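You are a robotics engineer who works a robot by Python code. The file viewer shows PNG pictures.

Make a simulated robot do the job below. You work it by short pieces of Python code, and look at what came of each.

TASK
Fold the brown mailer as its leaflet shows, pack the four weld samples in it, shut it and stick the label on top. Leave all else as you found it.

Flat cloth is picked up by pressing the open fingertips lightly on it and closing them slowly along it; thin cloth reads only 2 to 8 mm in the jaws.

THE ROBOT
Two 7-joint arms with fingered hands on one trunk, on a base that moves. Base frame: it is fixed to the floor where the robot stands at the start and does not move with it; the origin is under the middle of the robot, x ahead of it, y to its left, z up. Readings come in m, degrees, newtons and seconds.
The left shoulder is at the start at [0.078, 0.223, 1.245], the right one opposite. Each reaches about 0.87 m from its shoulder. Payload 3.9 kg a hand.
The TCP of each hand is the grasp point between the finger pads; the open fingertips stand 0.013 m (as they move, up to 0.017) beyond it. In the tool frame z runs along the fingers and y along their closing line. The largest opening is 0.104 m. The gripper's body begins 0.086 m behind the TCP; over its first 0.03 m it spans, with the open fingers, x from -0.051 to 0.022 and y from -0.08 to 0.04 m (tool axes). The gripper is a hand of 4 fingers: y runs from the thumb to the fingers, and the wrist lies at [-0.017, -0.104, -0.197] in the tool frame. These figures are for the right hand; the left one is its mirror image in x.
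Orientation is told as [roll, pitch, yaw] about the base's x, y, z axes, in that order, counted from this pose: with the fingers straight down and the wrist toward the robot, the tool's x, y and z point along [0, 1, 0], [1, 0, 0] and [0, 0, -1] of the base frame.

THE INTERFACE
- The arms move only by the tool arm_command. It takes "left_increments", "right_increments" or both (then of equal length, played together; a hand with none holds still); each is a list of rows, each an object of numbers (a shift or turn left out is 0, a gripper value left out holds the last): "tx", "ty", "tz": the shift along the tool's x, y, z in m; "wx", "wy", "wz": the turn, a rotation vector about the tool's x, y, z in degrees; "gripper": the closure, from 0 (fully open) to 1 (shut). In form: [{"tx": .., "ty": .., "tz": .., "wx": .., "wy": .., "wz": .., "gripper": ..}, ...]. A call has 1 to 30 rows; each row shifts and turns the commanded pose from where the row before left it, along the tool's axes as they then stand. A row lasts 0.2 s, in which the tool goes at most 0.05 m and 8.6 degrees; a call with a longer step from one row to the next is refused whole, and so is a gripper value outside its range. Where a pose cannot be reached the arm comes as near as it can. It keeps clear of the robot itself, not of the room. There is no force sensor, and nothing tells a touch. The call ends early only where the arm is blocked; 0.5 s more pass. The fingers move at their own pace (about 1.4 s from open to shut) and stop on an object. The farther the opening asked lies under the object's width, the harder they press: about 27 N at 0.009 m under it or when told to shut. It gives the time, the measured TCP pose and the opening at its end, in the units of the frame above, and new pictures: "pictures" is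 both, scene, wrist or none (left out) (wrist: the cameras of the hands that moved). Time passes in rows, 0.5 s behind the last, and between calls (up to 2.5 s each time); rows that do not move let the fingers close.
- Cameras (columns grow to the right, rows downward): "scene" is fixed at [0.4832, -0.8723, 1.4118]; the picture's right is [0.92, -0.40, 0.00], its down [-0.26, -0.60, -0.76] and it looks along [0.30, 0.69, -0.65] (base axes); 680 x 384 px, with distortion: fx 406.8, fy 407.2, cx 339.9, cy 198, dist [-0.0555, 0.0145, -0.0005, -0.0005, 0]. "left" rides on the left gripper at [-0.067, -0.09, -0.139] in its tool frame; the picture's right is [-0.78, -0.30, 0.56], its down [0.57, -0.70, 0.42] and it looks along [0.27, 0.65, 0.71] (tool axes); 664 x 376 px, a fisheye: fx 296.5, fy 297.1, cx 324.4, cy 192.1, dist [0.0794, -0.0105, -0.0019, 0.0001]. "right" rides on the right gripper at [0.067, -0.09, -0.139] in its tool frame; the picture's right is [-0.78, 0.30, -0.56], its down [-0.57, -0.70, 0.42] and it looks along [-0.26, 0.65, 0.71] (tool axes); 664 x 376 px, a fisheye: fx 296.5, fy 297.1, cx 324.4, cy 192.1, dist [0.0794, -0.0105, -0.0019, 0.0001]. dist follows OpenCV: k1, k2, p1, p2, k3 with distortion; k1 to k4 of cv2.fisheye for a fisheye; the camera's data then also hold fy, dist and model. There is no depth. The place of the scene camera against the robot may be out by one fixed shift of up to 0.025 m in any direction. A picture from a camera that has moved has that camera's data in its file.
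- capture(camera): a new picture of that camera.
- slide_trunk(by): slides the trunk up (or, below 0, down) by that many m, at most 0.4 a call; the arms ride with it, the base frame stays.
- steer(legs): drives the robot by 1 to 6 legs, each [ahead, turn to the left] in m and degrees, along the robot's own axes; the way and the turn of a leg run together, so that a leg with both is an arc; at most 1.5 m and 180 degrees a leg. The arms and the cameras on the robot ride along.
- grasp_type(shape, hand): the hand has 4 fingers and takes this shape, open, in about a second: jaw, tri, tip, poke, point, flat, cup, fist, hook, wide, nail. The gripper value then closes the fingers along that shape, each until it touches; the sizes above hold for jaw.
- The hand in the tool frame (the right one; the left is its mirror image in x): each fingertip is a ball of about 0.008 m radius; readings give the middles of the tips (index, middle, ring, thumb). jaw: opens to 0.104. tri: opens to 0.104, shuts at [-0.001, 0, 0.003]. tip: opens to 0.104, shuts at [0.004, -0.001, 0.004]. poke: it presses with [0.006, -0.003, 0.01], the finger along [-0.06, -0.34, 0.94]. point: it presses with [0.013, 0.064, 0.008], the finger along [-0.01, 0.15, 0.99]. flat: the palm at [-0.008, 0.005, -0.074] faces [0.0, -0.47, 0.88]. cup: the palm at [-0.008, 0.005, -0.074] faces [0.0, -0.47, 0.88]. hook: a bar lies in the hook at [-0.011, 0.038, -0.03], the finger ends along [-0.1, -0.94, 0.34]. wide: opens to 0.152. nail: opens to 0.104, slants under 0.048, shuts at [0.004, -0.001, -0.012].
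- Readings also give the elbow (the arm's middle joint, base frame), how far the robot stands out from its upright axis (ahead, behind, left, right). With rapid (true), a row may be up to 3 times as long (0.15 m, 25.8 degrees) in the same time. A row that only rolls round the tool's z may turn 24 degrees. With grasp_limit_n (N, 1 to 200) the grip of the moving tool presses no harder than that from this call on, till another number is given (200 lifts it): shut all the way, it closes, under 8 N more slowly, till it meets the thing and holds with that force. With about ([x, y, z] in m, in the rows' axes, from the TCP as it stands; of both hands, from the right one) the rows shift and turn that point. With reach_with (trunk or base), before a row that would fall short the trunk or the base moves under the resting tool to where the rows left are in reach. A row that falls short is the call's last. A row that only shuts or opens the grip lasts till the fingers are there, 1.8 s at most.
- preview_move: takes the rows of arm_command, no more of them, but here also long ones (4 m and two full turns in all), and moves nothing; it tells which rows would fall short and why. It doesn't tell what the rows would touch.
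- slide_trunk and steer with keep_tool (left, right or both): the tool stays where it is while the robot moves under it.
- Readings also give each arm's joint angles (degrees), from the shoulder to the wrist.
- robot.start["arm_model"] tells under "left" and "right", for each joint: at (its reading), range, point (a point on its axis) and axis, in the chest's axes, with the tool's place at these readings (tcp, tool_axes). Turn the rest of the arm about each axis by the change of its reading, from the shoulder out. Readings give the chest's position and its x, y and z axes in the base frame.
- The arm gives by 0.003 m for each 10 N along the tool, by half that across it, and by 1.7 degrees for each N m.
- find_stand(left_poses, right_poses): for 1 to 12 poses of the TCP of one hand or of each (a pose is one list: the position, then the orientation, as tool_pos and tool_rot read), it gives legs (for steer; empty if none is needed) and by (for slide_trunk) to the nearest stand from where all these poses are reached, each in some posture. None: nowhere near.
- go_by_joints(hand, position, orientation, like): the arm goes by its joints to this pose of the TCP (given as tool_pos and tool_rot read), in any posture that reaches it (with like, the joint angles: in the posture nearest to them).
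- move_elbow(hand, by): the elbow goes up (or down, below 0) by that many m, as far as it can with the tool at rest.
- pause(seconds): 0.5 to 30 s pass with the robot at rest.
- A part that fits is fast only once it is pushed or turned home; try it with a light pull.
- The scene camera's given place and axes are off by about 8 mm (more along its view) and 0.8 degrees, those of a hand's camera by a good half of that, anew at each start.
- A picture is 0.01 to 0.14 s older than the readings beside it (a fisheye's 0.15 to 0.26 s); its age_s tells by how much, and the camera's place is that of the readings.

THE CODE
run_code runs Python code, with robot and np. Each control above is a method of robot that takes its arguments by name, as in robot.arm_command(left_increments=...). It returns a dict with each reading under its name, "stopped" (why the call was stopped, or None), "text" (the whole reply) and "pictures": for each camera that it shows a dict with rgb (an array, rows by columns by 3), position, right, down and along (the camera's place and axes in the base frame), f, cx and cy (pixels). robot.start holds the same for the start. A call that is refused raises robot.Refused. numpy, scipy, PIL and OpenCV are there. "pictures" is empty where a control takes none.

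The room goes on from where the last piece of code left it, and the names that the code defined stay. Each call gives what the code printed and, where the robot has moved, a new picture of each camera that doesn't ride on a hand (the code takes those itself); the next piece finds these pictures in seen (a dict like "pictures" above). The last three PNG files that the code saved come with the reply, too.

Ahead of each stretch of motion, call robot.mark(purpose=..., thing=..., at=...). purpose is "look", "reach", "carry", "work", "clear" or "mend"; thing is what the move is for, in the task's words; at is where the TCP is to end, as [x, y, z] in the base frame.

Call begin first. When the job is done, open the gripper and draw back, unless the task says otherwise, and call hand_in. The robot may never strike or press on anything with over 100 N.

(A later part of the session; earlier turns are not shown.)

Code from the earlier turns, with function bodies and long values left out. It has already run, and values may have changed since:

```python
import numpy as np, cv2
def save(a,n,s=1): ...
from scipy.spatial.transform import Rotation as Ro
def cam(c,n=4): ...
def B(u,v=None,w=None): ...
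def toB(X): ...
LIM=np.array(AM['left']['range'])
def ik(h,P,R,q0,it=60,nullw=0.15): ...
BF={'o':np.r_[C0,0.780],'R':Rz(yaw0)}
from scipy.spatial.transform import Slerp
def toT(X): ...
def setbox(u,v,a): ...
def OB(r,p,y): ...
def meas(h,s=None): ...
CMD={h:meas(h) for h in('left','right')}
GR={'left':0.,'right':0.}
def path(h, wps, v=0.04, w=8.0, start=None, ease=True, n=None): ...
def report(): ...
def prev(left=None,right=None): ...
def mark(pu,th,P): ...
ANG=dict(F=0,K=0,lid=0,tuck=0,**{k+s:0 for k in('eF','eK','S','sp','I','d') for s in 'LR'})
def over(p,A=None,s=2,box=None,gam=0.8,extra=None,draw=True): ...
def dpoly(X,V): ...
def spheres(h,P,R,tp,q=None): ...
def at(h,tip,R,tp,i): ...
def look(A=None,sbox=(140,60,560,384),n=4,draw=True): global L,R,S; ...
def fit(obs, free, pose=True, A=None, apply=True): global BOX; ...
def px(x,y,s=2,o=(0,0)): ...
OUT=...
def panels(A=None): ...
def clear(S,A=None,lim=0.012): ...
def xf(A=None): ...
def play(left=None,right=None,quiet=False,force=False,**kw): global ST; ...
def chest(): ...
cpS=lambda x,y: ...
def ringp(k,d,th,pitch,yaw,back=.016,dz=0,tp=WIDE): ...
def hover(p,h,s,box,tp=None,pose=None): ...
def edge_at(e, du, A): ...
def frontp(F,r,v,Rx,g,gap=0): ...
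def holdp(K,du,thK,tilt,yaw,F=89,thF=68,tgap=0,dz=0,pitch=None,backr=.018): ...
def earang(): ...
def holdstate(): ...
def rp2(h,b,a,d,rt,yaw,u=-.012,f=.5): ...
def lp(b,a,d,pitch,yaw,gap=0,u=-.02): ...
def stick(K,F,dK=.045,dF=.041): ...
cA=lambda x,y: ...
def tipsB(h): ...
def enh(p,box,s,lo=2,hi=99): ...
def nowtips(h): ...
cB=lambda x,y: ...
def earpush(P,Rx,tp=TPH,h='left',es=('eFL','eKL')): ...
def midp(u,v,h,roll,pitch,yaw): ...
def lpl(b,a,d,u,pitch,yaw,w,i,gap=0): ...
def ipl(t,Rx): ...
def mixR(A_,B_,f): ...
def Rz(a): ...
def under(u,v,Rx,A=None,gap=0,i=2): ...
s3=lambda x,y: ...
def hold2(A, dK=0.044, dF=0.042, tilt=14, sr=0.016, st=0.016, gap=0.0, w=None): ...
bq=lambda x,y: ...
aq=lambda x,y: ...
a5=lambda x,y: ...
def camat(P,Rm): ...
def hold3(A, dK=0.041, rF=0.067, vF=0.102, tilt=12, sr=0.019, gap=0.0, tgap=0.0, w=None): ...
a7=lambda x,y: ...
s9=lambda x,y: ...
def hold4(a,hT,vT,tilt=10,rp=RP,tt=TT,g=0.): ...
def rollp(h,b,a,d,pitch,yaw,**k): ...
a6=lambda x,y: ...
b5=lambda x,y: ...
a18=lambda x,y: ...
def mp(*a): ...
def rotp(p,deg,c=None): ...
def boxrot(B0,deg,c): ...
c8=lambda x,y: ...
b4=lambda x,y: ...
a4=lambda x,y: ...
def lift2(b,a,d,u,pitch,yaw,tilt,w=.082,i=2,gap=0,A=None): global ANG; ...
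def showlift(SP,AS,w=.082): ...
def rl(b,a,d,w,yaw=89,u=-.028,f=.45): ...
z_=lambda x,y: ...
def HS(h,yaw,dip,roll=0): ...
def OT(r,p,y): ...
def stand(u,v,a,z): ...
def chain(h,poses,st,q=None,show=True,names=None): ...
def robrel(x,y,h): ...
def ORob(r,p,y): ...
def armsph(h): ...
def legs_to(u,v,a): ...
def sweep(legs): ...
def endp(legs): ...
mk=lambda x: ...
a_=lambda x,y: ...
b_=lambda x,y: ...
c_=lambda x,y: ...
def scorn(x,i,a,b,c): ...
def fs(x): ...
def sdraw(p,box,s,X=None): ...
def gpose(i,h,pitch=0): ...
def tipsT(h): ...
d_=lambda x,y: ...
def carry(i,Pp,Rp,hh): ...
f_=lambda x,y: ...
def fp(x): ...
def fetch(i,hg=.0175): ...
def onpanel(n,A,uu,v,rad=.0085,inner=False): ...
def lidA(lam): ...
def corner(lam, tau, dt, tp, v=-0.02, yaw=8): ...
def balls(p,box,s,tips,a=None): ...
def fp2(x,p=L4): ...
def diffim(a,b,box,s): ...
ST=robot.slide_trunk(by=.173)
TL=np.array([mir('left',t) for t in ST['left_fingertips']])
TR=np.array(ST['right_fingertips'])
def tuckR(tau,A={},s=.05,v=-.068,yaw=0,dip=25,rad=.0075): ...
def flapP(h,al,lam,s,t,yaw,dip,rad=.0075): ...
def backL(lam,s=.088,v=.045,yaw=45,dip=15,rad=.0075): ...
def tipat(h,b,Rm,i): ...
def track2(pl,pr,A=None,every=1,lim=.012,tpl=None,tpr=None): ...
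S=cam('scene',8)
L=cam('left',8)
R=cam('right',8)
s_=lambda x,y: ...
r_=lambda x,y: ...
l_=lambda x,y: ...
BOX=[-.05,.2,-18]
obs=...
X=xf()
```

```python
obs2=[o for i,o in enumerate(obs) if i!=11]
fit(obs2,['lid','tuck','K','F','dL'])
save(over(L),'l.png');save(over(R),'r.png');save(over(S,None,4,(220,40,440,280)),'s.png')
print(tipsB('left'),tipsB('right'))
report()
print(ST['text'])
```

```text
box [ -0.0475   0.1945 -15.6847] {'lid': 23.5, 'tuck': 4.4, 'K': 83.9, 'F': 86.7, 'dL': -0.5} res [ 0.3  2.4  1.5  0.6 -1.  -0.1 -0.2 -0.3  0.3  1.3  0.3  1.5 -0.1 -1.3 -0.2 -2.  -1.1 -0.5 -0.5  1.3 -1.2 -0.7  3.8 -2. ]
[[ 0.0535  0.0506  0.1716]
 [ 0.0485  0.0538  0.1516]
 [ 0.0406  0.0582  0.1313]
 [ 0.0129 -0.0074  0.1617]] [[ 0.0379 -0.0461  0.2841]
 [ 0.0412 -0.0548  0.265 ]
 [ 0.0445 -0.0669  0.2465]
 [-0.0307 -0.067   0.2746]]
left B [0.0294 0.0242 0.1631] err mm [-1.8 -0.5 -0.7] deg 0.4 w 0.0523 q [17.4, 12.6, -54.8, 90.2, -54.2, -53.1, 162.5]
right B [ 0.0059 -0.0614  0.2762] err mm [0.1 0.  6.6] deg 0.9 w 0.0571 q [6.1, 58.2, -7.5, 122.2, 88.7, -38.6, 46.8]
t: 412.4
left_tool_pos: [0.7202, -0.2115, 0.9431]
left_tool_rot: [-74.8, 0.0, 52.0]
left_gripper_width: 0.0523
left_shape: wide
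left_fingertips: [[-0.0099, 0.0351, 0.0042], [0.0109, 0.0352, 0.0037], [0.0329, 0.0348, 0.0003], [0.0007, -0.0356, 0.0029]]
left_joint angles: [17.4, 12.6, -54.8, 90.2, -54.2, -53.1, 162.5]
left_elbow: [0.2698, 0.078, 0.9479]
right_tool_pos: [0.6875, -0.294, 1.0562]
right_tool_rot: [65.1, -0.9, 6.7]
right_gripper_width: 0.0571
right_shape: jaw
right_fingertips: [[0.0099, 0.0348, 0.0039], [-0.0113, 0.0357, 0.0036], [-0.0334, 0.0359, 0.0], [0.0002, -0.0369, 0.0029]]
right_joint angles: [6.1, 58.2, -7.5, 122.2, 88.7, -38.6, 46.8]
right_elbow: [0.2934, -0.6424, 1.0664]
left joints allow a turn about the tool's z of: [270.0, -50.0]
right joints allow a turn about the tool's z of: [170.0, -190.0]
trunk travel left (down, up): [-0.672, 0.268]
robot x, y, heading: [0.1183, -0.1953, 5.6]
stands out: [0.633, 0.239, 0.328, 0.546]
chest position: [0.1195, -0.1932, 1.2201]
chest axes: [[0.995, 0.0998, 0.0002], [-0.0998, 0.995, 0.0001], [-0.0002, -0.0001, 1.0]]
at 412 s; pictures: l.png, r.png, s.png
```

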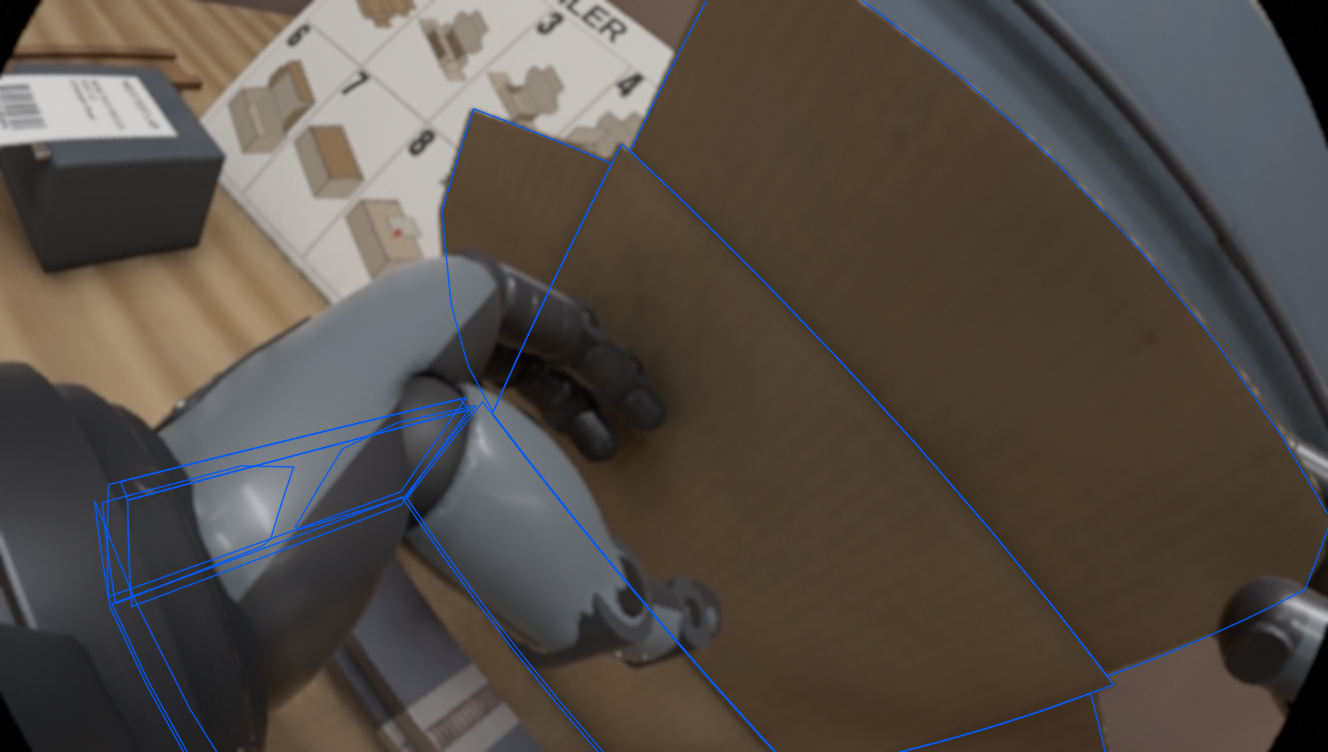

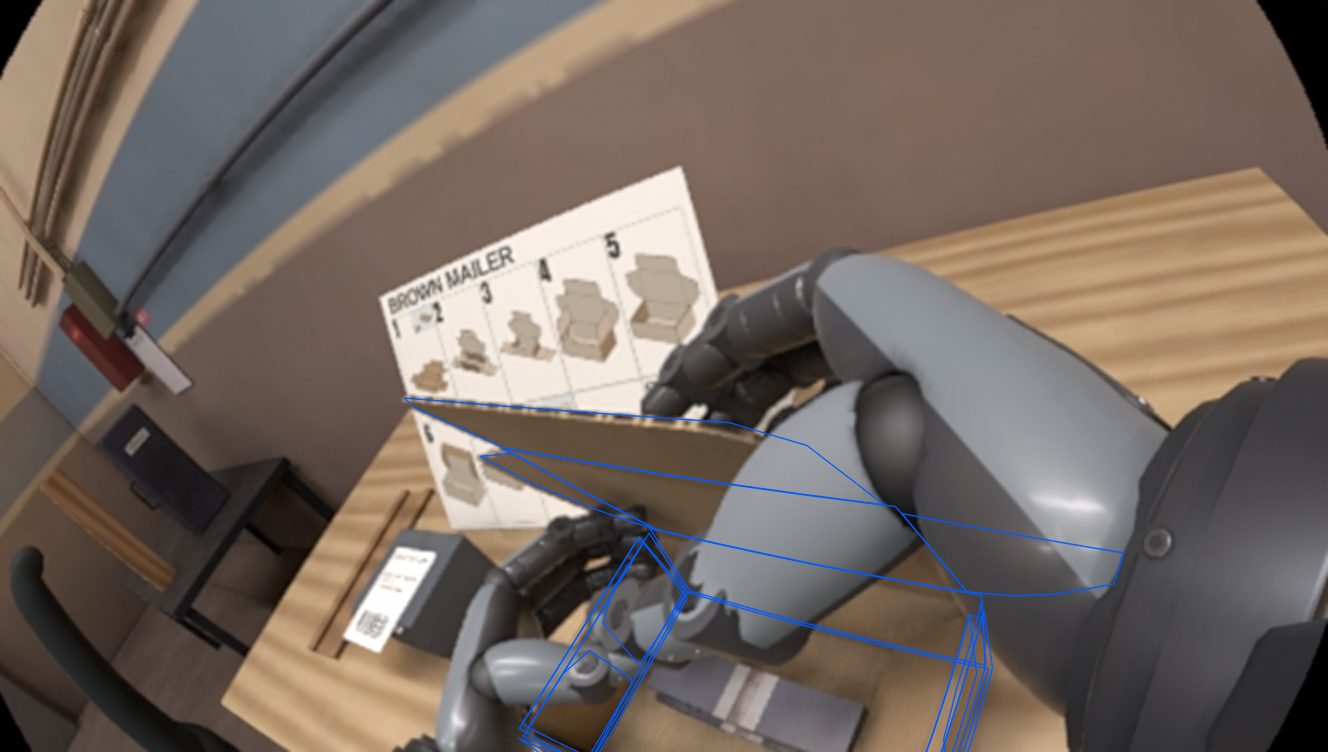

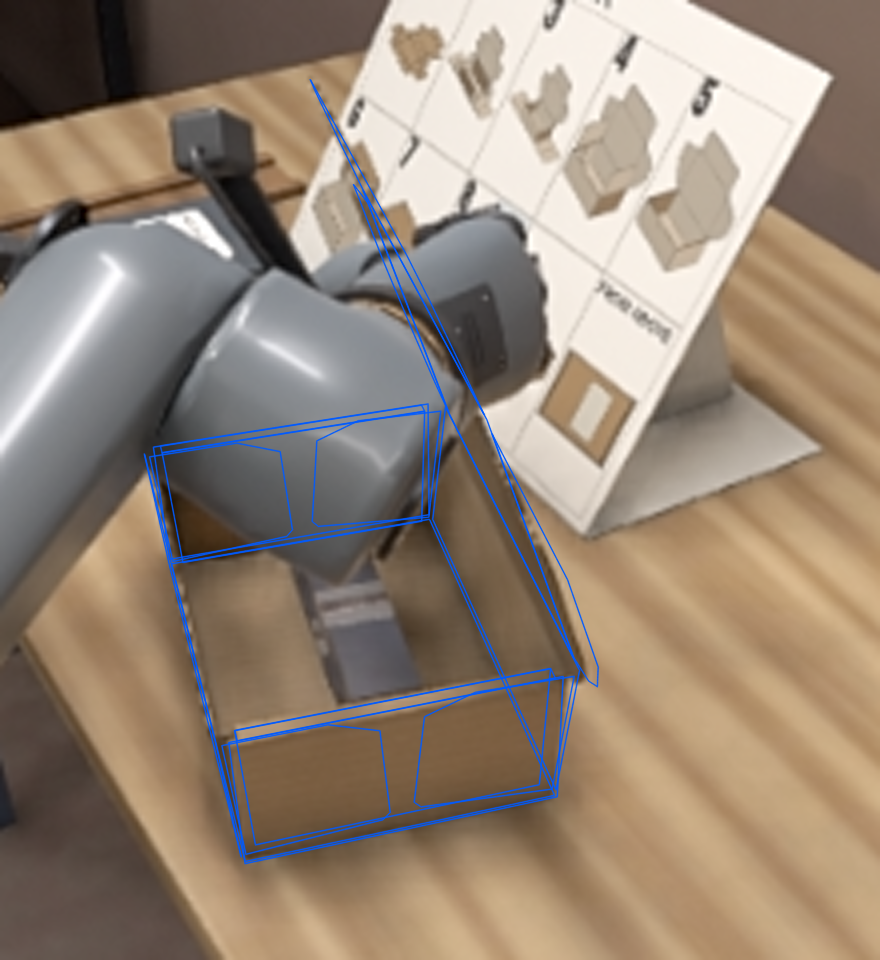

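```python
for h in('left','right'):
    P,Rm=meas(h);tp=np.array(ST[h+'_fingertips']);Sx=spheres(h,P,Rm,tp,np.array(ST[h+'_joint angles']))
    print(h,clear(Sx,None,.02))
    for n in('lid','tuck','dR','dL'):
        d=dpoly(Sx[:,:3],panels()[n])-Sx[:,3]
        for i in np.argsort(d)[:6]:
            if d[i]<.012: 
                X=xf()[n];print('  ',n,i,'%.1f'%(d[i]*1000),toB(Sx[i,:3]),Sx[i,3],'flat',X[0].T@(toB(Sx[i,:3])-X[1]))
print(OUT['tuck'],OUT['lid'])
print(toB(panels()['tuck']))
```

```text
left lid:-8(#33)
   lid 33 -7.3 [0.0553 0.0491 0.1948] 0.008 flat [0.2778 0.0491 0.0022]
   lid 20 1.1 [0.0534 0.0508 0.1726] 0.008 flat [0.2573 0.0508 0.0106]
   lid 32 3.8 [0.0448 0.0546 0.1892] 0.0085 flat [0.2756 0.0546 0.0138]
   lid 19 8.3 [0.0453 0.0583 0.1726] 0.0085 flat [0.2597 0.0583 0.0183]
   lid 7 11.2 [0.0491 0.0533 0.1524] 0.008 flat [0.2393 0.0533 0.0207]
right lid:7(#33) tuck:-3(#33)
   lid 33 7.1 [ 0.0445 -0.0669  0.2465] 0.008 flat [ 0.3304 -0.0669 -0.003 ]
   lid 32 11.4 [ 0.0494 -0.0754  0.2507] 0.0085 flat [ 0.3329 -0.0754 -0.009 ]
   tuck 33 -2.4 [ 0.0445 -0.0669  0.2465] 0.008 flat [ 0.3299 -0.0669 -0.0041]
   tuck 20 1.4 [ 0.0412 -0.0548  0.265 ] 0.008 flat [ 0.3483 -0.0548 -0.0079]
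   tuck 32 3.2 [ 0.0494 -0.0754  0.2507] 0.0085 flat [ 0.3319 -0.0754 -0.0102]
   tuck 7 5.5 [ 0.0379 -0.0461  0.2841] 0.008 flat [ 0.3672 -0.0461 -0.012 ]
   tuck 19 7.4 [ 0.0464 -0.0634  0.2694] 0.0085 flat [ 0.3504 -0.0634 -0.0144]
   tuck 31 8.9 [ 0.0544 -0.0839  0.2549] 0.009000000000000001 flat [ 0.334  -0.0839 -0.0164]
[(0.316, -0.108), (0.316, 0.108), (0.378, 0.107), (0.392, 0.092), (0.392, -0.092), (0.378, -0.107)] [(0.162, -0.112), (0.162, 0.112), (0.316, 0.112), (0.316, -0.112)]
[[ 0.0444 -0.108   0.2315]
 [ 0.0444  0.108   0.2315]
 [ 0.0214  0.107   0.2891]
 [ 0.0162  0.092   0.3021]
 [ 0.0162 -0.092   0.3021]
 [ 0.0214 -0.107   0.2891]]
at 412 s; pictures: none, as the robot has not moved
```

```python
print(TL,TR,GR)
print({h:[j['range'] for j in robot.start['arm_model'][h]['joints']] if 'joints' in robot.start['arm_model'][h] else robot.start['arm_model'][h].keys() for h in('left','right')})
print('robot in B',toB([0.1183,-0.1953,0.78]))
```

```text
[[ 0.0096  0.0348  0.0032]
 [-0.0108  0.0353  0.0041]
 [-0.0329  0.0348  0.0003]
 [-0.0007 -0.0356  0.0029]] [[ 0.0099  0.0348  0.0039]
 [-0.0109  0.036   0.0031]
 [-0.0334  0.0359  0.    ]
 [ 0.0002 -0.0369  0.0029]] {'left': 0.6447368421052632, 'right': 0.46153846153846145}
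{'left': dict_keys(['at', 'range', 'point', 'axis', 'slides', 'tcp', 'tool_axes']), 'right': dict_keys(['at', 'range', 'point', 'axis', 'slides', 'tcp', 'tool_axes'])}
robot in B [-0.5707 -0.0251  0.    ]
at 412 s; pictures: none, as the robot has not moved
```

```python
print(LIM.T)
ANG['K']=84.5;ANG['dL']=0;ANG['dR']=0
def backL2(lam,s,v,yaw,dip,roll=0,rad=.007,i=0): return at('left',onpanel('lid',{'lid':lidA(lam)},.162+s,v,rad,inner=True),HS('left',yaw,dip,roll),TL,i)
def tuckR2(lam,tau,d,v,yaw,dip,roll=0,rad=.007,i=2): return at('right',onpanel('tuck',{'lid':lidA(lam),'tuck':tau},.316+d,v,rad),HS('right',yaw,dip,roll),TR,i)
def both(pl,pr,A,ql=None,qr=None,tl=None,tr=None,lim=.01,tag=''):
    c,Rch=chest();o=tag;SS={};qq={}
    for h,p,tp,q in(('left',pl,TL if tl is None else tl,ql),('right',pr,TR if tr is None else tr,qr)):
        q=np.array(ST[h+'_joint angles']) if q is None else q
        q,e,m=ik(h,Rch.T@(p[0]-c),Rch.T@p[1],q,it=30,nullw=.1);SS[h]=spheres(h,p[0],p[1],tp,q);qq[h]=q
        o+=' | %s %s m%d%s %s'%(h[0],np.round(q).astype(int).tolist(),m,' E%.3f'%e if e>.002 else '',clear(SS[h],A,lim))
    D=(np.linalg.norm(SS['left'][:,None,:3]-SS['right'][None,:,:3],axis=2)-SS['left'][:,None,3]-SS['right'][None,:,3]);i,j=np.unravel_index(D.argmin(),D.shape)
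    print('LR%d(%d,%d)'%(D.min()*1000,i,j),o);return qq['left'],qq['right']
for yl,dl,yr,dr in((35,0,12,30),(45,0,12,30),(35,0,12,45),(35,-8,12,45)):
    print('---',yl,dl,yr,dr);ql=qr=None
    for tau,s in((5,.135),(25,.135),(50,.13),(75,.12),(90,.1),(105,.09)):
        ql,qr=both(backL2(74,s,-.02,yl,dl),tuckR2(74,tau,.06,-.05,yr,dr),{'lid':lidA(74),'tuck':tau},ql,qr,tag='tau%d'%tau)
```

```text
[[ -66.  -23. -147.    2. -164. -115. -172.]
 [ 170.  147.  147.  144.  164.  115.  172.]]
--- 35 0 12 30
LR69(7,33) tau5 | l [-1, -10, -32, 87, -65, -2, 145] m12 lid:-1(#7) | r [9, 46, -17, 137, 26, -56, 99] m7 tuck:-1(#33)
LR67(7,33) tau25 | l [-2, -12, -33, 88, -48, -4, 127] m11 lid:-1(#7) | r [5, 44, -17, 140, 23, -57, 97] m4 tuck:0(#33)
LR53(45,33) tau50 | l [-3, -13, -33, 89, -40, -4, 117] m9 lid:0(#7) | r [-1, 41, -18, 142, 19, -56, 95] m2 tuck:-1(#33)
LR36(45,33) tau75 | l [-3, -15, -32, 87, -34, -3, 110] m8 lid:-1(#7) | r [-5, 39, -20, 141, 15, -53, 93] m2 tuck:0(#33)
LR40(45,33) tau90 | l [-3, -16, -30, 84, -28, 0, 103] m6 lid:0(#7) | r [-7, 37, -20, 140, 14, -50, 92] m4 tuck:-1(#33)
LR34(45,33) tau105 | l [-2, -17, -30, 83, -22, 0, 97] m6 lid:-1(#7) | r [-8, 36, -21, 138, 13, -48, 90] m6 tuck:0(#33)
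--- 45 0 12 30
LR69(7,33) tau5 | l [5, -2, -40, 84, -89, -21, 171] m1 E0.047 lid:-1(#7) | r [9, 46, -17, 137, 26, -56, 99] m7 tuck:-1(#33)
LR67(7,33) tau25 | l [5, -2, -39, 84, -89, -21, 171] m1 E0.047 lid:-1(#7) | r [5, 44, -17, 140, 23, -57, 97] m4 tuck:0(#33)
LR53(45,33) tau50 | l [6, -1, -40, 84, -89, -22, 171] m1 E0.059 lid:0(#7) | r [-1, 41, -18, 142, 19, -56, 95] m2 tuck:-1(#33)
LR36(44,33) tau75 | l [9, 1, -42, 82, -89, -24, 171] m1 E0.080 lid:-1(#7) | r [-5, 39, -20, 141, 15, -53, 93] m2 tuck:0(#33)
LR35(50,45) tau90 | l [14, 5, -46, 78, -90, -28, 171] m1 E0.119 lid:0(#7) | r [-7, 37, -20, 140, 14, -50, 92] m4 tuck:-1(#33)
LR34(44,33) tau105 | l [16, 7, -48, 76, -90, -30, 171] m1 E0.137 lid:-1(#7) tuck:10(#11) | r [-8, 36, -21, 138, 13, -48, 90] m6 tuck:0(#33)
--- 35 0 12 45
LR69(7,33) tau5 | l [-1, -10, -32, 87, -65, -2, 145] m12 lid:-1(#7) | r [22, 55, -24, 136, 31, -69, 101] m8 tuck:-1(#33)
LR67(7,33) tau25 | l [-2, -12, -33, 88, -48, -4, 127] m11 lid:-1(#7) | r [18, 53, -24, 139, 27, -71, 100] m4 tuck:0(#33)
LR53(45,33) tau50 | l [-3, -13, -33, 89, -40, -4, 117] m9 lid:0(#7) | r [13, 49, -25, 142, 22, -71, 99] m2 tuck:-1(#33)
LR36(45,33) tau75 | l [-3, -15, -32, 87, -34, -3, 110] m8 lid:-1(#7) | r [8, 46, -26, 141, 17, -70, 96] m2 tuck:0(#33)
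LR40(45,33) tau90 | l [-3, -16, -30, 84, -28, 0, 103] m6 lid:0(#7) | r [5, 42, -26, 140, 14, -68, 94] m3 tuck:-1(#33)
LR34(45,33) tau105 | l [-2, -17, -30, 83, -22, 0, 97] m6 lid:-1(#7) | r [3, 40, -26, 138, 12, -67, 91] m5 tuck:-1(#33)
--- 35 -8 12 45
LR69(7,33) tau5 | l [26, 22, -57, 82, -90, -30, 171] m1 E0.246 lid:-1(#7) | r [22, 55, -24, 136, 31, -69, 101] m8 tuck:-1(#33)
LR67(7,33) tau25 | l [26, 22, -57, 82, -90, -30, 171] m1 E0.246 lid:-1(#7) | r [18, 53, -24, 139, 27, -71, 100] m4 tuck:0(#33)
LR53(46,33) tau50 | l [27, 23, -58, 81, -90, -31, 171] m1 E0.254 lid:0(#7) | r [13, 49, -25, 142, 22, -71, 99] m2 tuck:-1(#33)
LR38(45,33) tau75 | l [29, 23, -61, 79, -90, -33, 171] m1 E0.269 lid:-1(#7) | r [8, 46, -26, 141, 17, -70, 96] m2 tuck:0(#33)
LR42(45,33) tau90 | l [33, 24, -66, 75, -90, -36, 171] m1 E0.297 lid:0(#7) | r [5, 42, -26, 140, 14, -68, 94] m3 tuck:-1(#33)
LR36(45,33) tau105 | l [35, 24, -68, 73, -90, -38, 171] m1 E0.309 F:2(#47) lid:-1(#7) | r [3, 40, -26, 138, 12, -67, 91] m5 tuck:-1(#33)
at 412 s; pictures: none, as the robot has not moved
```

```python
for yl,dl,yr,dr,vl,vr in((50,15,12,30,-.025,-.05),(45,12,5,35,-.025,-.05),(45,12,0,30,-.03,-.06)):
    print('---',yl,dl,yr,dr);ql=qr=None
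    for tau,s in((5,.137),(25,.137),(50,.132),(65,.12),(80,.105),(90,.095),(105,.085)):
        ql,qr=both(backL2(74,s,vl,yl,dl),tuckR2(74,tau,.06,vr,yr,dr),{'lid':lidA(74),'tuck':tau},ql,qr,tag='tau%d'%tau)
```

```text
--- 50 15 12 30
LR59(50,52) tau5 | l [12, -1, -50, 92, -55, -45, 145] m22 lid:-1(#7) tuck:9(#6) | r [9, 46, -17, 137, 26, -56, 99] m7 tuck:-1(#33)
LR43(50,42) tau25 | l [9, -4, -47, 91, -57, -42, 142] m18 lid:-1(#7) tuck:9(#6) | r [5, 44, -17, 140, 23, -57, 97] m4 tuck:0(#33)
LR21(50,42) tau50 | l [7, -5, -46, 90, -58, -41, 141] m17 lid:-1(#7) | r [-1, 41, -18, 142, 19, -56, 95] m2 tuck:-1(#33)
LR11(50,42) tau65 | l [7, -6, -45, 88, -60, -39, 143] m16 lid:-1(#7) tuck:9(#12) | r [-4, 39, -19, 142, 17, -54, 94] m2 tuck:-1(#33)
LR5(50,42) tau80 | l [7, -7, -44, 85, -63, -36, 146] m16 lid:-1(#7) tuck:5(#11) | r [-6, 37, -20, 141, 15, -52, 92] m2 tuck:-1(#33)
LR2(50,42) tau90 | l [7, -7, -43, 83, -66, -35, 149] m15 lid:-1(#7) tuck:2(#11) | r [-7, 36, -20, 140, 14, -51, 91] m3 tuck:-1(#33)
LR4(50,42) tau105 | l [7, -7, -43, 81, -68, -34, 151] m15 lid:-1(#7) tuck:-8(#11) | r [-8, 35, -21, 138, 13, -48, 90] m6 tuck:0(#33)
--- 45 12 5 35
LR66(7,33) tau5 | l [9, 0, -47, 92, -54, -36, 144] m23 lid:-1(#7) tuck:9(#6) | r [12, 56, -16, 136, 39, -53, 94] m8 tuck:-1(#33)
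LR55(50,44) tau25 | l [5, -5, -44, 92, -56, -32, 138] m18 lid:-1(#7) tuck:9(#6) | r [8, 54, -16, 139, 36, -54, 93] m5 tuck:0(#33)
LR34(50,44) tau50 | l [4, -7, -43, 91, -57, -30, 137] m16 lid:-1(#7) | r [3, 52, -16, 141, 32, -53, 93] m2 tuck:-1(#33)
LR25(50,44) tau65 | l [3, -8, -41, 88, -60, -27, 139] m15 lid:-1(#7) | r [0, 50, -17, 142, 29, -52, 91] m2 tuck:-1(#33)
LR18(50,44) tau80 | l [3, -9, -39, 85, -64, -24, 143] m13 lid:-1(#7) tuck:10(#11) | r [-2, 48, -18, 141, 27, -51, 90] m3 tuck:-1(#33)
LR16(50,44) tau90 | l [3, -9, -38, 83, -68, -23, 146] m13 lid:-1(#7) tuck:7(#10) | r [-3, 47, -19, 140, 26, -50, 88] m3 tuck:-1(#33)
LR18(50,44) tau105 | l [3, -10, -37, 81, -71, -21, 150] m13 lid:-1(#7) tuck:-3(#11) | r [-4, 46, -20, 138, 25, -48, 87] m6 tuck:-1(#33)
--- 45 12 0 30
LR67(7,33) tau5 | l [10, 0, -48, 92, -55, -36, 145] m22 lid:-1(#7) tuck:9(#6) | r [7, 61, -11, 134, 52, -42, 86] m9 tuck:-1(#33)
LR56(50,46) tau25 | l [5, -5, -44, 91, -56, -32, 139] m17 lid:-1(#7) tuck:9(#6) | r [3, 60, -10, 138, 49, -42, 87] m6 tuck:0(#33)
LR36(50,46) tau50 | l [4, -7, -43, 90, -58, -30, 139] m16 lid:-1(#7) | r [-2, 58, -11, 140, 45, -41, 86] m3 tuck:-1(#33)
LR27(50,46) tau65 | l [3, -8, -42, 88, -61, -28, 141] m14 lid:-1(#7) | r [-5, 57, -12, 140, 43, -40, 86] m3 tuck:-1(#33)
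LR20(50,46) tau80 | l [3, -9, -40, 85, -65, -25, 144] m14 lid:-1(#7) tuck:10(#11) | r [-6, 56, -13, 140, 41, -38, 84] m4 tuck:-1(#33)
LR18(50,46) tau90 | l [3, -9, -39, 82, -68, -23, 148] m13 lid:-1(#7) tuck:7(#10) | r [-7, 56, -14, 139, 40, -37, 84] m5 tuck:-1(#33)
LR21(50,46) tau105 | l [4, -9, -38, 80, -72, -22, 151] m13 lid:-1(#7) tuck:-3(#11) | r [-7, 55, -16, 137, 39, -35, 83] m7 tuck:0(#33)
at 412 s; pictures: none, as the robot has not moved
```

```python
def seqs():
    SLq=[backL2(74,.137,-.03,45,14),backL2(74,.12,-.03,45,14),backL2(74,.085,-.03,45,14)]
    SLq+=[tipat('left',(-.0,.13,.175),HS('left',25,18),0),tipat('left',(.06,.225,.185),HS('left',5,20),0),flapP('left',0,80,.108,.06,0,20),flapP('left',60,78,.108,.054,-5,26),flapP('left',100,76,.108,.044,-8,32),flapP('left',97,45,.108,.04,-8,32),flapP('left',95,36,.108,.035,-8,32)]
    SRq=[tuckR2(74,t,.06,-.055,5,30) for t in(5,50,80,105)]+[tipat('right',(.05,-.21,.23),HS('right',0,22),0),flapP('right',0,78,.108,.06,0,20),flapP('right',60,76,.108,.054,-5,26),flapP('right',100,76,.108,.044,-8,32),flapP('right',97,45,.108,.04,-8,32)]
    SRq+=[(B(-.06,-.1,.26),OB(30,0,0)),corner(45,60,.05,TR)[0],corner(36,105,.04,TR)[0],corner(22,100,.03,TR)[0],(B(-.08,-.02,.09),OB(0,-10,0))]
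    return SLq,SRq
SLq,SRq=seqs()
c0,R0c=chest();rb=toT(c0);print(rb)
for (u,v,a,z) in((rb[0],rb[1],-3.7,1.22),(rb[0],rb[1],-3.7,1.27),(rb[0]-.06,rb[1]+.004,-3.7,1.22),(rb[0]-.06,rb[1]+.01,-15.7,1.22),(rb[0]-.03,rb[1]+.005,-15.7,1.22),(rb[0],rb[1],-15.7,1.22)):
    st=stand(u,v,a,z);print('STAND',np.round([u,v,a,z],3),'L',chain('left',SLq,st,show=False)[1],'R',chain('right',SRq,st,show=False)[1])
st=stand(rb[0],rb[1],-3.7,1.22);chain('left',SLq,st);chain('right',SRq,st)
print([corner(*a,TR)[1:] for a in((45,60,.05),(36,105,.04),(22,100,.03))])
```

```text
[-0.6022  0.3264  0.4401]
STAND [-0.602  0.326 -3.7    1.22 ] L 15.849668872641331 R -1
STAND [-0.602  0.326 -3.7    1.27 ] L 3.7241389462072334 R 1.5154078836251585
STAND [-0.662  0.33  -3.7    1.22 ] L 14.217704443816524 R 9.929644818004135
STAND [ -0.662   0.336 -15.7     1.22 ] L 15.43696018547891 R 19.19999031502725
STAND [ -0.632   0.331 -15.7     1.22 ] L 15.534075556680563 R 12.817920193180157
STAND [ -0.602   0.326 -15.7     1.22 ] L 15.59801112546404 R 6.689568429008574
  0 [12, 2, -50, 93, -50, -40, 143] e0.000 m15 elbow T [-0.44  0.52  0.16]
  1 [9, -2, -46, 90, -55, -35, 142] e0.000 m20 elbow T [-0.46  0.51  0.16]
  2 [7, -6, -42, 82, -64, -27, 148] e0.000 m17 elbow T [-0.47  0.49  0.16]
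  3 [6, 40, -41, 113, 2, -15, 112] e0.000 m20 elbow T [-0.45  0.71  0.21]
  4 [56, 65, -89, 86, 31, 29, 119] e0.000 m34 elbow T [-0.31  0.75  0.39]
  5 [62, 58, -94, 81, 30, 30, 122] e0.000 m49 elbow T [-0.28  0.72  0.39]
  6 [63, 64, -96, 93, 26, 25, 119] e0.000 m50 elbow T [-0.29  0.74  0.41]
  7 [68, 63, -100, 97, 24, 19, 119] e0.000 m47 elbow T [-0.28  0.73  0.42]
  8 [59, 64, -96, 100, 25, 18, 110] e0.000 m44 elbow T [-0.3   0.74  0.39]
  9 [57, 63, -95, 98, 26, 18, 108] e0.000 m44 elbow T [-0.3   0.74  0.39]
  0 [8, 56, -14, 136, 40, -47, 93] e0.000 m8 elbow T [-0.5  -0.14  0.28]
  1 [-1, 53, -14, 141, 33, -46, 94] e0.000 m2 elbow T [-0.54 -0.13  0.26]
  2 [-6, 51, -17, 141, 28, -43, 92] e0.000 m3 elbow T [-0.56 -0.12  0.25]
  3 [-7, 49, -19, 137, 26, -39, 90] e0.000 m4 elbow T [-0.56 -0.11  0.24]
  4 [8, 101, -47, 113, 48, 27, 104] e0.000 m7 elbow T [-0.54 -0.19  0.48]
  5 [15, 87, -52, 107, 43, 22, 104] e0.000 m32 elbow T [-0.51 -0.19  0.41]
  6 [10, 92, -50, 116, 44, 18, 97] e0.000 m27 elbow T [-0.53 -0.19  0.43]
  7 [17, 91, -54, 119, 40, 9, 98] e0.000 m24 elbow T [-0.51 -0.19  0.43]
  8 [2, 85, -45, 120, 41, 8, 87] e0.000 m24 elbow T [-0.54 -0.19  0.39]
  9 [3, 95, -16, 143, 45, -44, 98] e0.037 m1 elbow T [-0.53 -0.19  0.46]
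  10 [49, 57, -61, 129, 34, -91, 89] e0.013 m1 elbow T [-0.35 -0.11  0.36]
  11 [44, 56, -71, 127, 9, -87, 96] e0.000 m15 elbow T [-0.37 -0.11  0.33]
  12 [40, 54, -74, 125, 0, -86, 98] e0.000 m17 elbow T [-0.38 -0.11  0.31]
  13 [34, 51, -75, 127, -2, -88, 98] e0.000 m17 elbow T [-0.4  -0.1   0.29]
[(0.018012525530671727, np.float64(1.3131222959706064)), (0.04858773815112843, np.float64(-11.84697153895343)), (0.052165115150137595, np.float64(-15.101917239099567))]
at 412 s; pictures: none, as the robot has not moved
```

```python
VL,VR=-.035,-.055
wR=tuckR2(78,6,.06,VR,0,30);wL=backL2(74,.137,VL,45,14)
pr=path('right',[(wR[0]+BF['R']@[.006,0,-.022],Slerp([0,1],Ro.from_matrix([CMD['right'][1],wR[1]]))(.5).as_matrix()),wR],v=.018,w=4)
m1=backL2(70.5,.105,.035,54,15);m2=backL2(71.5,.132,-.02,47,14)
pl=path('left',[m1,m2,wL],v=.025,w=4)
track2(pl,pr,[{'lid':lidA(l),'tuck':5} for l in np.linspace(73,78,5)])
prev(pl,pr); print(endp([[-.06,-12]]))
```

```text
0 LR84  | l [0.051, 0.043, 0.176] q4 90 m16 lid:2(#7) | r [0.043, -0.04, 0.283] q4 122 m21 lid:6(#33) tuck:-1(#33)
1 LR83  | l [0.045, 0.024, 0.186] q4 91 m24 lid:7(#7) | r [0.049, -0.031, 0.294] q4 123 m20 tuck:4(#33)
2 LR72  | l [0.04, 0.0, 0.197] q4 92 m20 lid:11(#7) | r [0.052, -0.027, 0.305] q4 125 m18 tuck:6(#33)
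3 LR60  | l [0.042, -0.024, 0.209] q4 92 m18 lid:10(#7) | r [0.052, -0.027, 0.315] q4 127 m16 tuck:5(#33)
4 LR62  | l [0.045, -0.035, 0.214] q4 91 m17 lid:8(#7) | r [0.049, -0.028, 0.325] q4 130 m13 tuck:0(#33)
5 LR67  | r [0.047, -0.03, 0.33] q4 131 m12 tuck:-1(#33)
6 rows: every row is in reach
left fingertips at the last pose, as now bent (base frame): [[0.728, -0.272, 0.995], [0.725, -0.267, 0.974], [0.72, -0.26, 0.954], [0.671, -0.313, 0.985]]
right fingertips at the last pose, as now bent (base frame): [[0.73, -0.266, 1.112], [0.729, -0.277, 1.094], [0.729, -0.291, 1.077], [0.658, -0.264, 1.104]]
[ -0.6628   0.3348 -15.84  ]
at 412 s; pictures: scene
```

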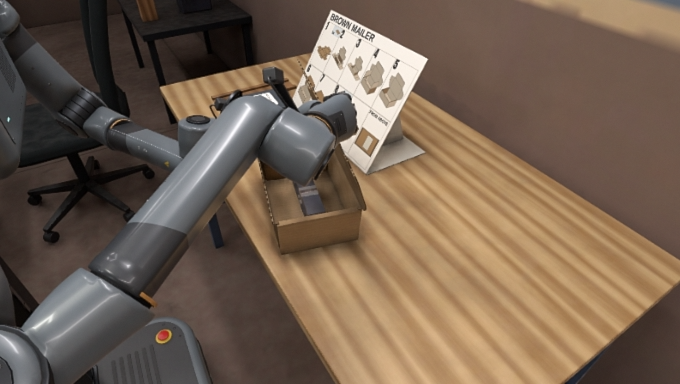

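```python
mark('mend','tuck flap of the lid',wR[0])
play(pl,pr)
look({'lid':lidA(78),'tuck':5})
```

```text
left B [ 0.0143 -0.0547  0.206 ] err mm [-1.6  1.1  0.5] deg 0.5 w 0.0538 q [19.9, 9.2, -57.0, 93.8, -48.1, -47.3, 153.1]
right B [ 0.011 -0.038  0.326] err mm [0.1 0.3 2.3] deg 0.2 w 0.057 q [10.4, 57.8, -11.6, 132.2, 52.6, -45.2, 84.0]
at 414 s; pictures: scene, l.png, r.png, s.png
```

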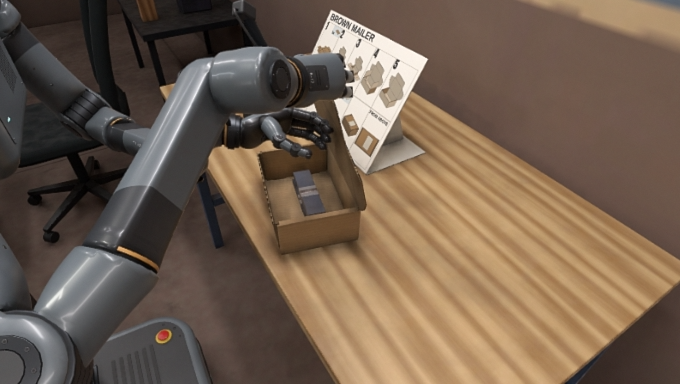

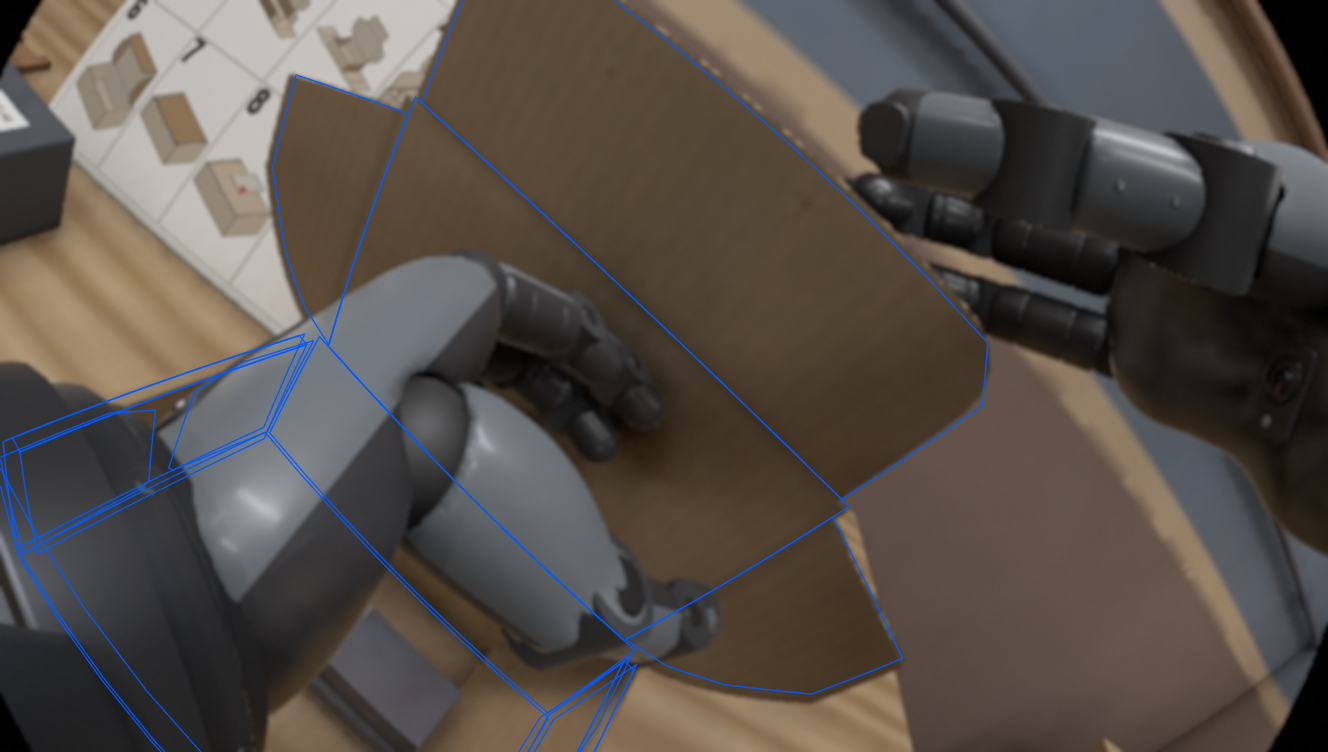

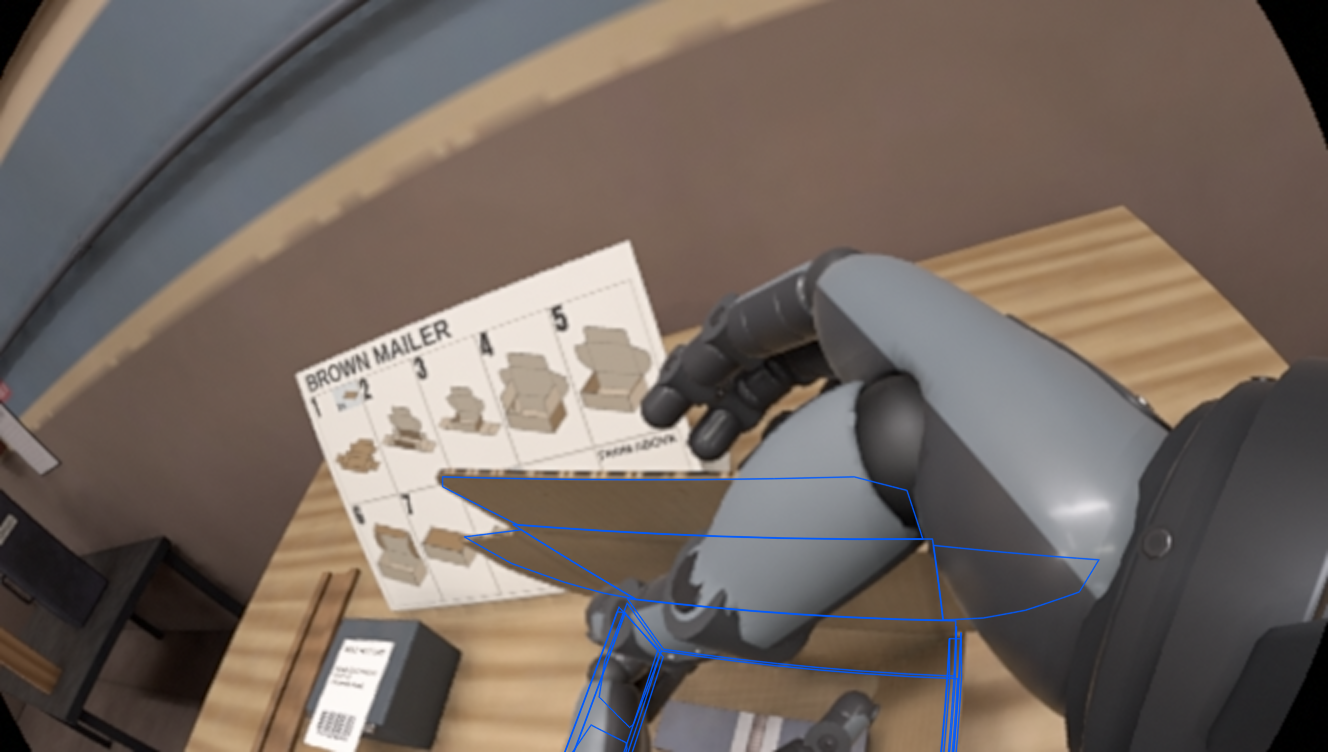

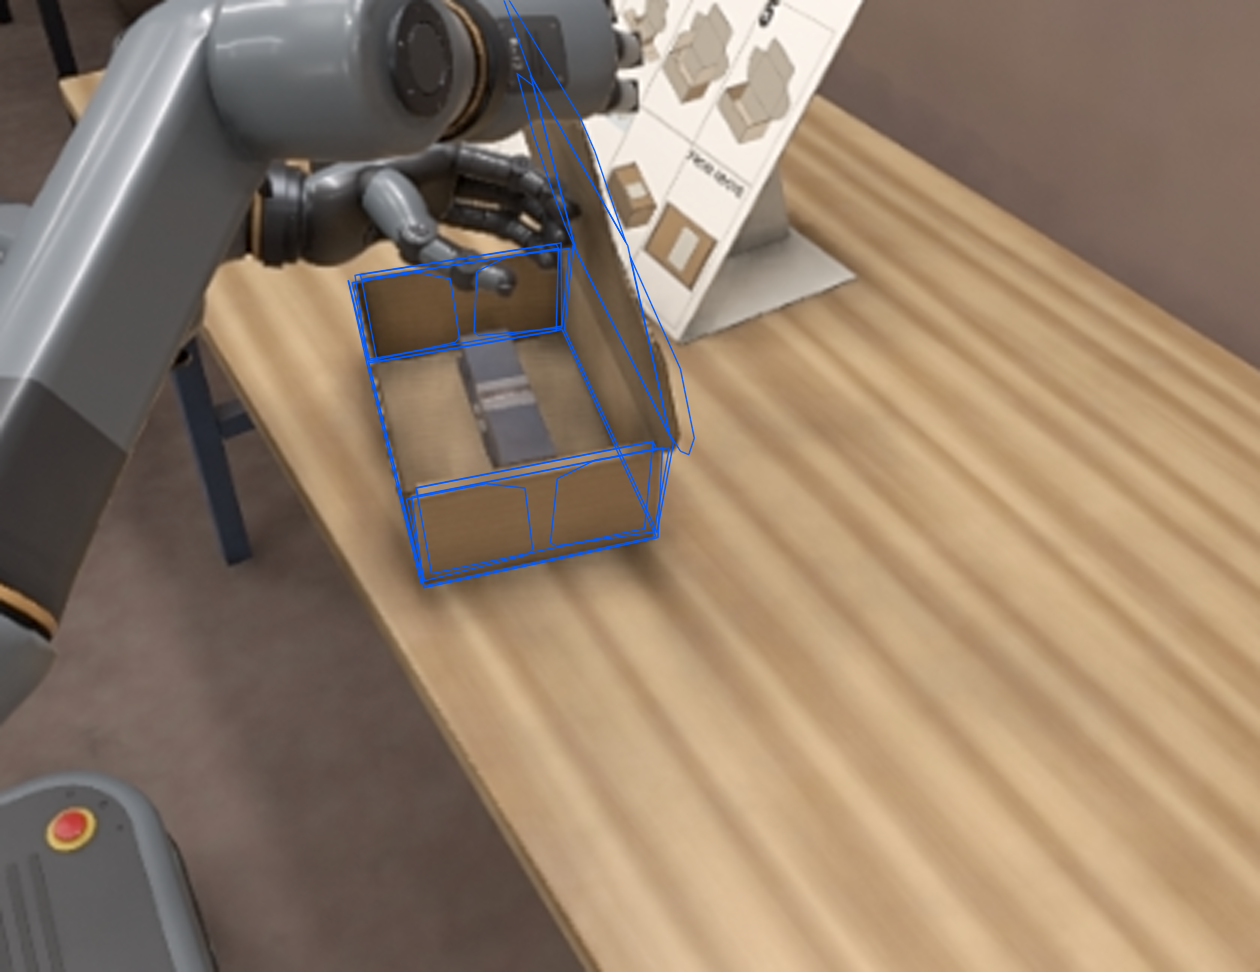

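```python
save(enh(L,(380,140,520,376),5),'a.png');save(enh(L,(110,10,250,190),6),'b.png');save(enh(S,(250,90,400,270),6),'c.png')
```

```text
at 414 s; pictures: a.png, b.png, c.png
```

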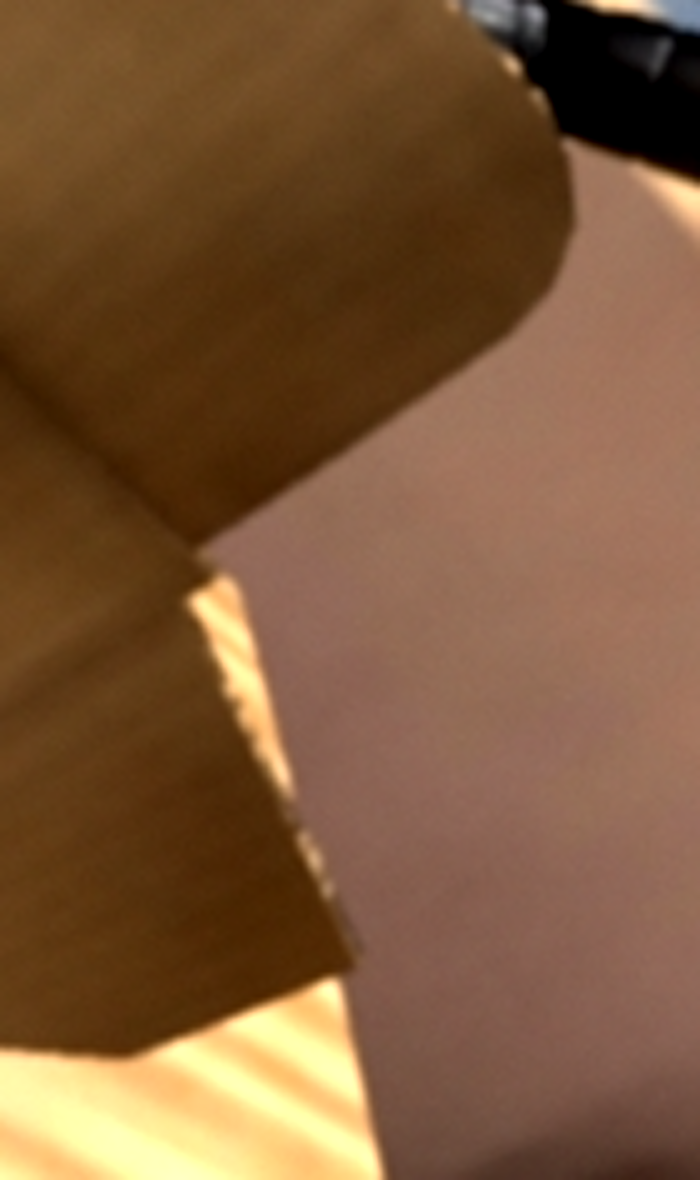

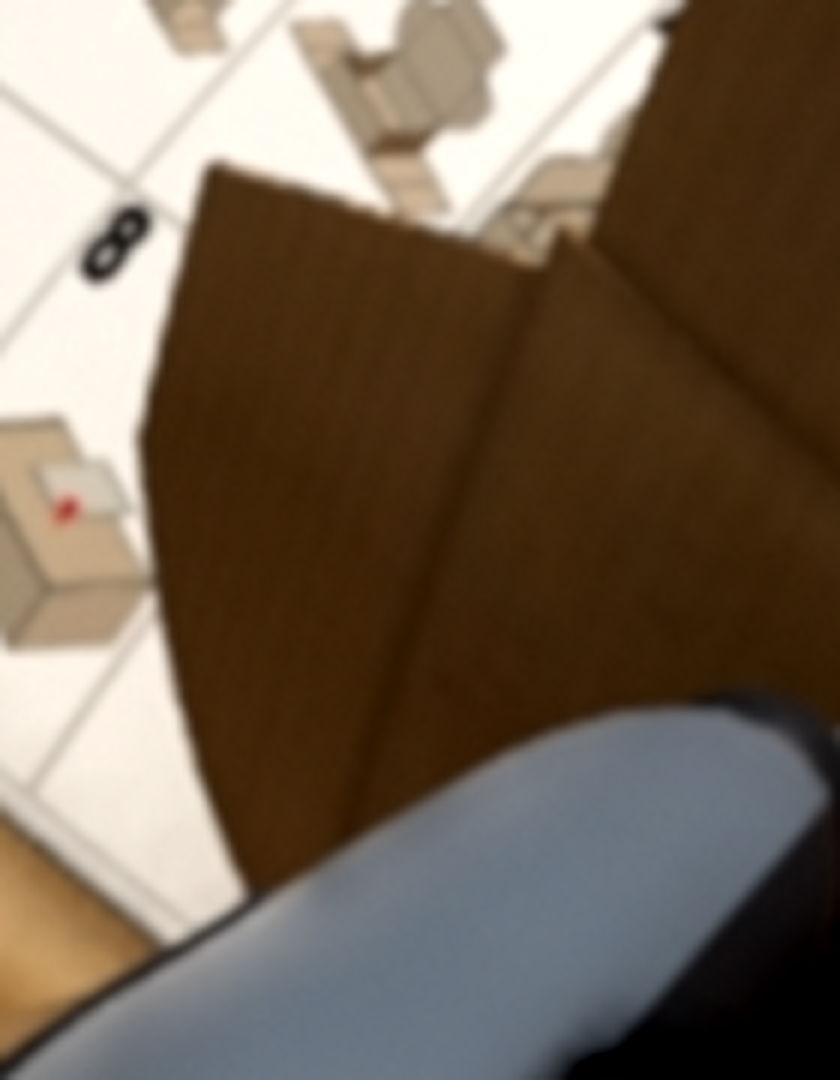

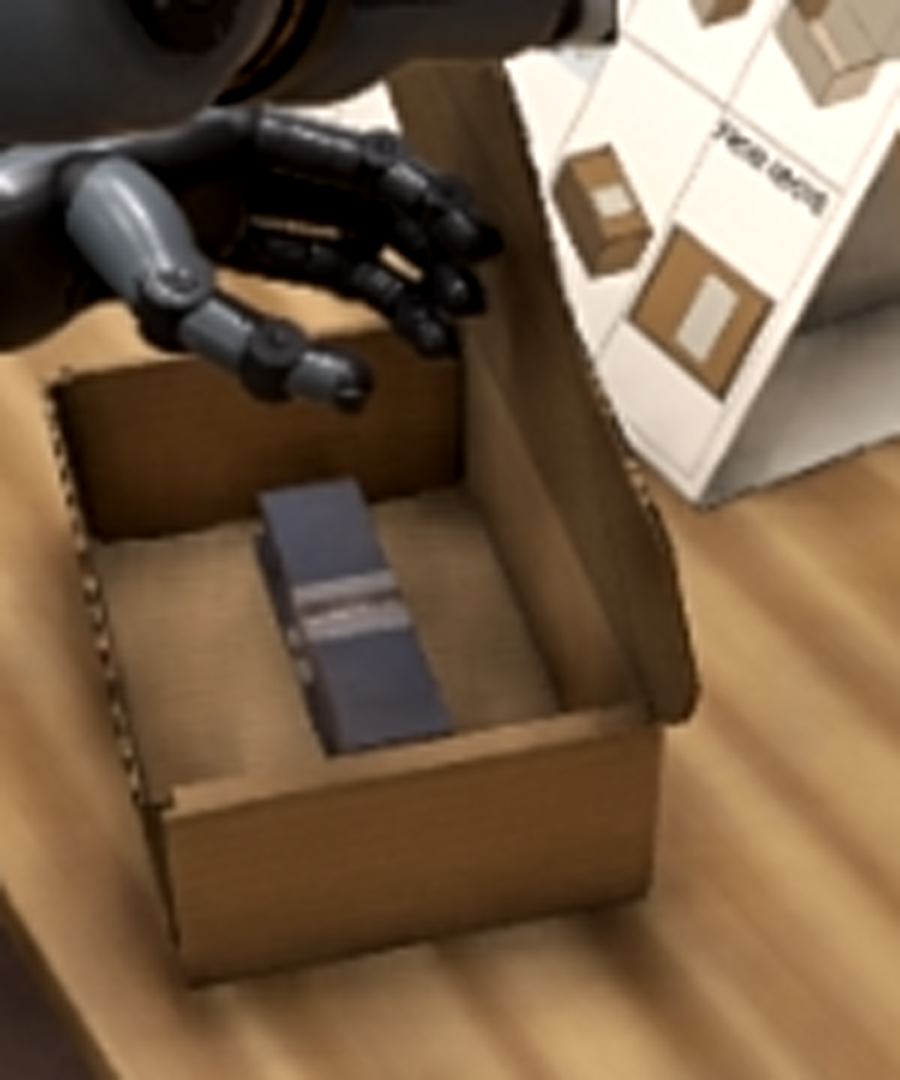

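```python
oa,ob,oc=(380,140),(110,10),(250,90)
obs=[(L,px(355,968,5,oa),'dR',.282,-.186),(L,px(125,1057,5,oa),'dR',.228,-.186),(L,px(215,572,5,oa),'lid',.316,-.112),(L,px(188,598,5,oa),'dR',.308,-.112),
(L,px(208,160,6,ob),'dL',.282,.186),(L,px(138,435,6,ob),'dL',.228,.186),(L,px(565,228,6,ob),'lid',.316,.112),(R,px(441,471),'tuck',.392,.092),
(S,px(187,985,6,oc),'SR',-.081,-.1235,0),(S,px(650,895,6,oc),'SR',.081,-.1235,0),(S,px(662,727,6,oc),'SR',.081,-.206,0),(S,px(165,818,6,oc),'SR',-.081,-.206,0),(S,px(48,382,6,oc),'F',-.162,.119),(S,px(140,802,6,oc),'F',-.162,-.119),
(S,px(102,543,6,oc),'floor',-.0785,.115,.003),(S,px(466,485,6,oc),'floor',.0785,.115,.003)]
ANG['lid']=17.5
fit(obs,['lid','tuck','K','F','dL','dR'],apply=False)
fit(obs,['lid','tuck','K','F'],apply=False)
print(tipsB('left'),tipsB('right'))
```

```text
box [ -0.0456   0.1957 -16.31  ] {'lid': 13.2, 'tuck': 2.0, 'K': 88.3, 'F': 86.6, 'dL': 1.4, 'dR': 0.5} res [ 0.1 -0.2 -0.5  0.1  0.8  0.6 -2.   0.7  0.1 -0.2  0.1  0.7  1.3 -1.  -0.2 -0.1 -0.   1.3  1.1  0.2  0.6 -1.9 -0.4 -1.2 -0.6 -0.9  0.4  0.3 -2.   0.8  0.6
 -0.1]
box [ -0.0458   0.1956 -16.2056] {'lid': 11.9, 'tuck': 1.8, 'K': 89.3, 'F': 86.7} res [ 0.4 -0.5 -0.4  0.1  1.   0.8 -1.8  0.9  0.7 -0.6  0.4  0.3  0.6 -1.3 -0.5 -0.2  0.   1.3  1.1  0.2  0.6 -1.9 -0.4 -1.1 -0.7 -0.8  0.6  0.3 -2.1  0.8  0.5
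 -0.1]
[[ 0.0432 -0.0338  0.2147]
 [ 0.0397 -0.0303  0.1947]
 [ 0.0334 -0.0245  0.1741]
 [-0.0088 -0.0819  0.2045]] [[ 0.0457 -0.0296  0.3327]
 [ 0.0469 -0.0398  0.3147]
 [ 0.046  -0.0548  0.2973]
 [-0.0259 -0.0354  0.3246]]
at 414 s; pictures: none, as the robot has not moved
```

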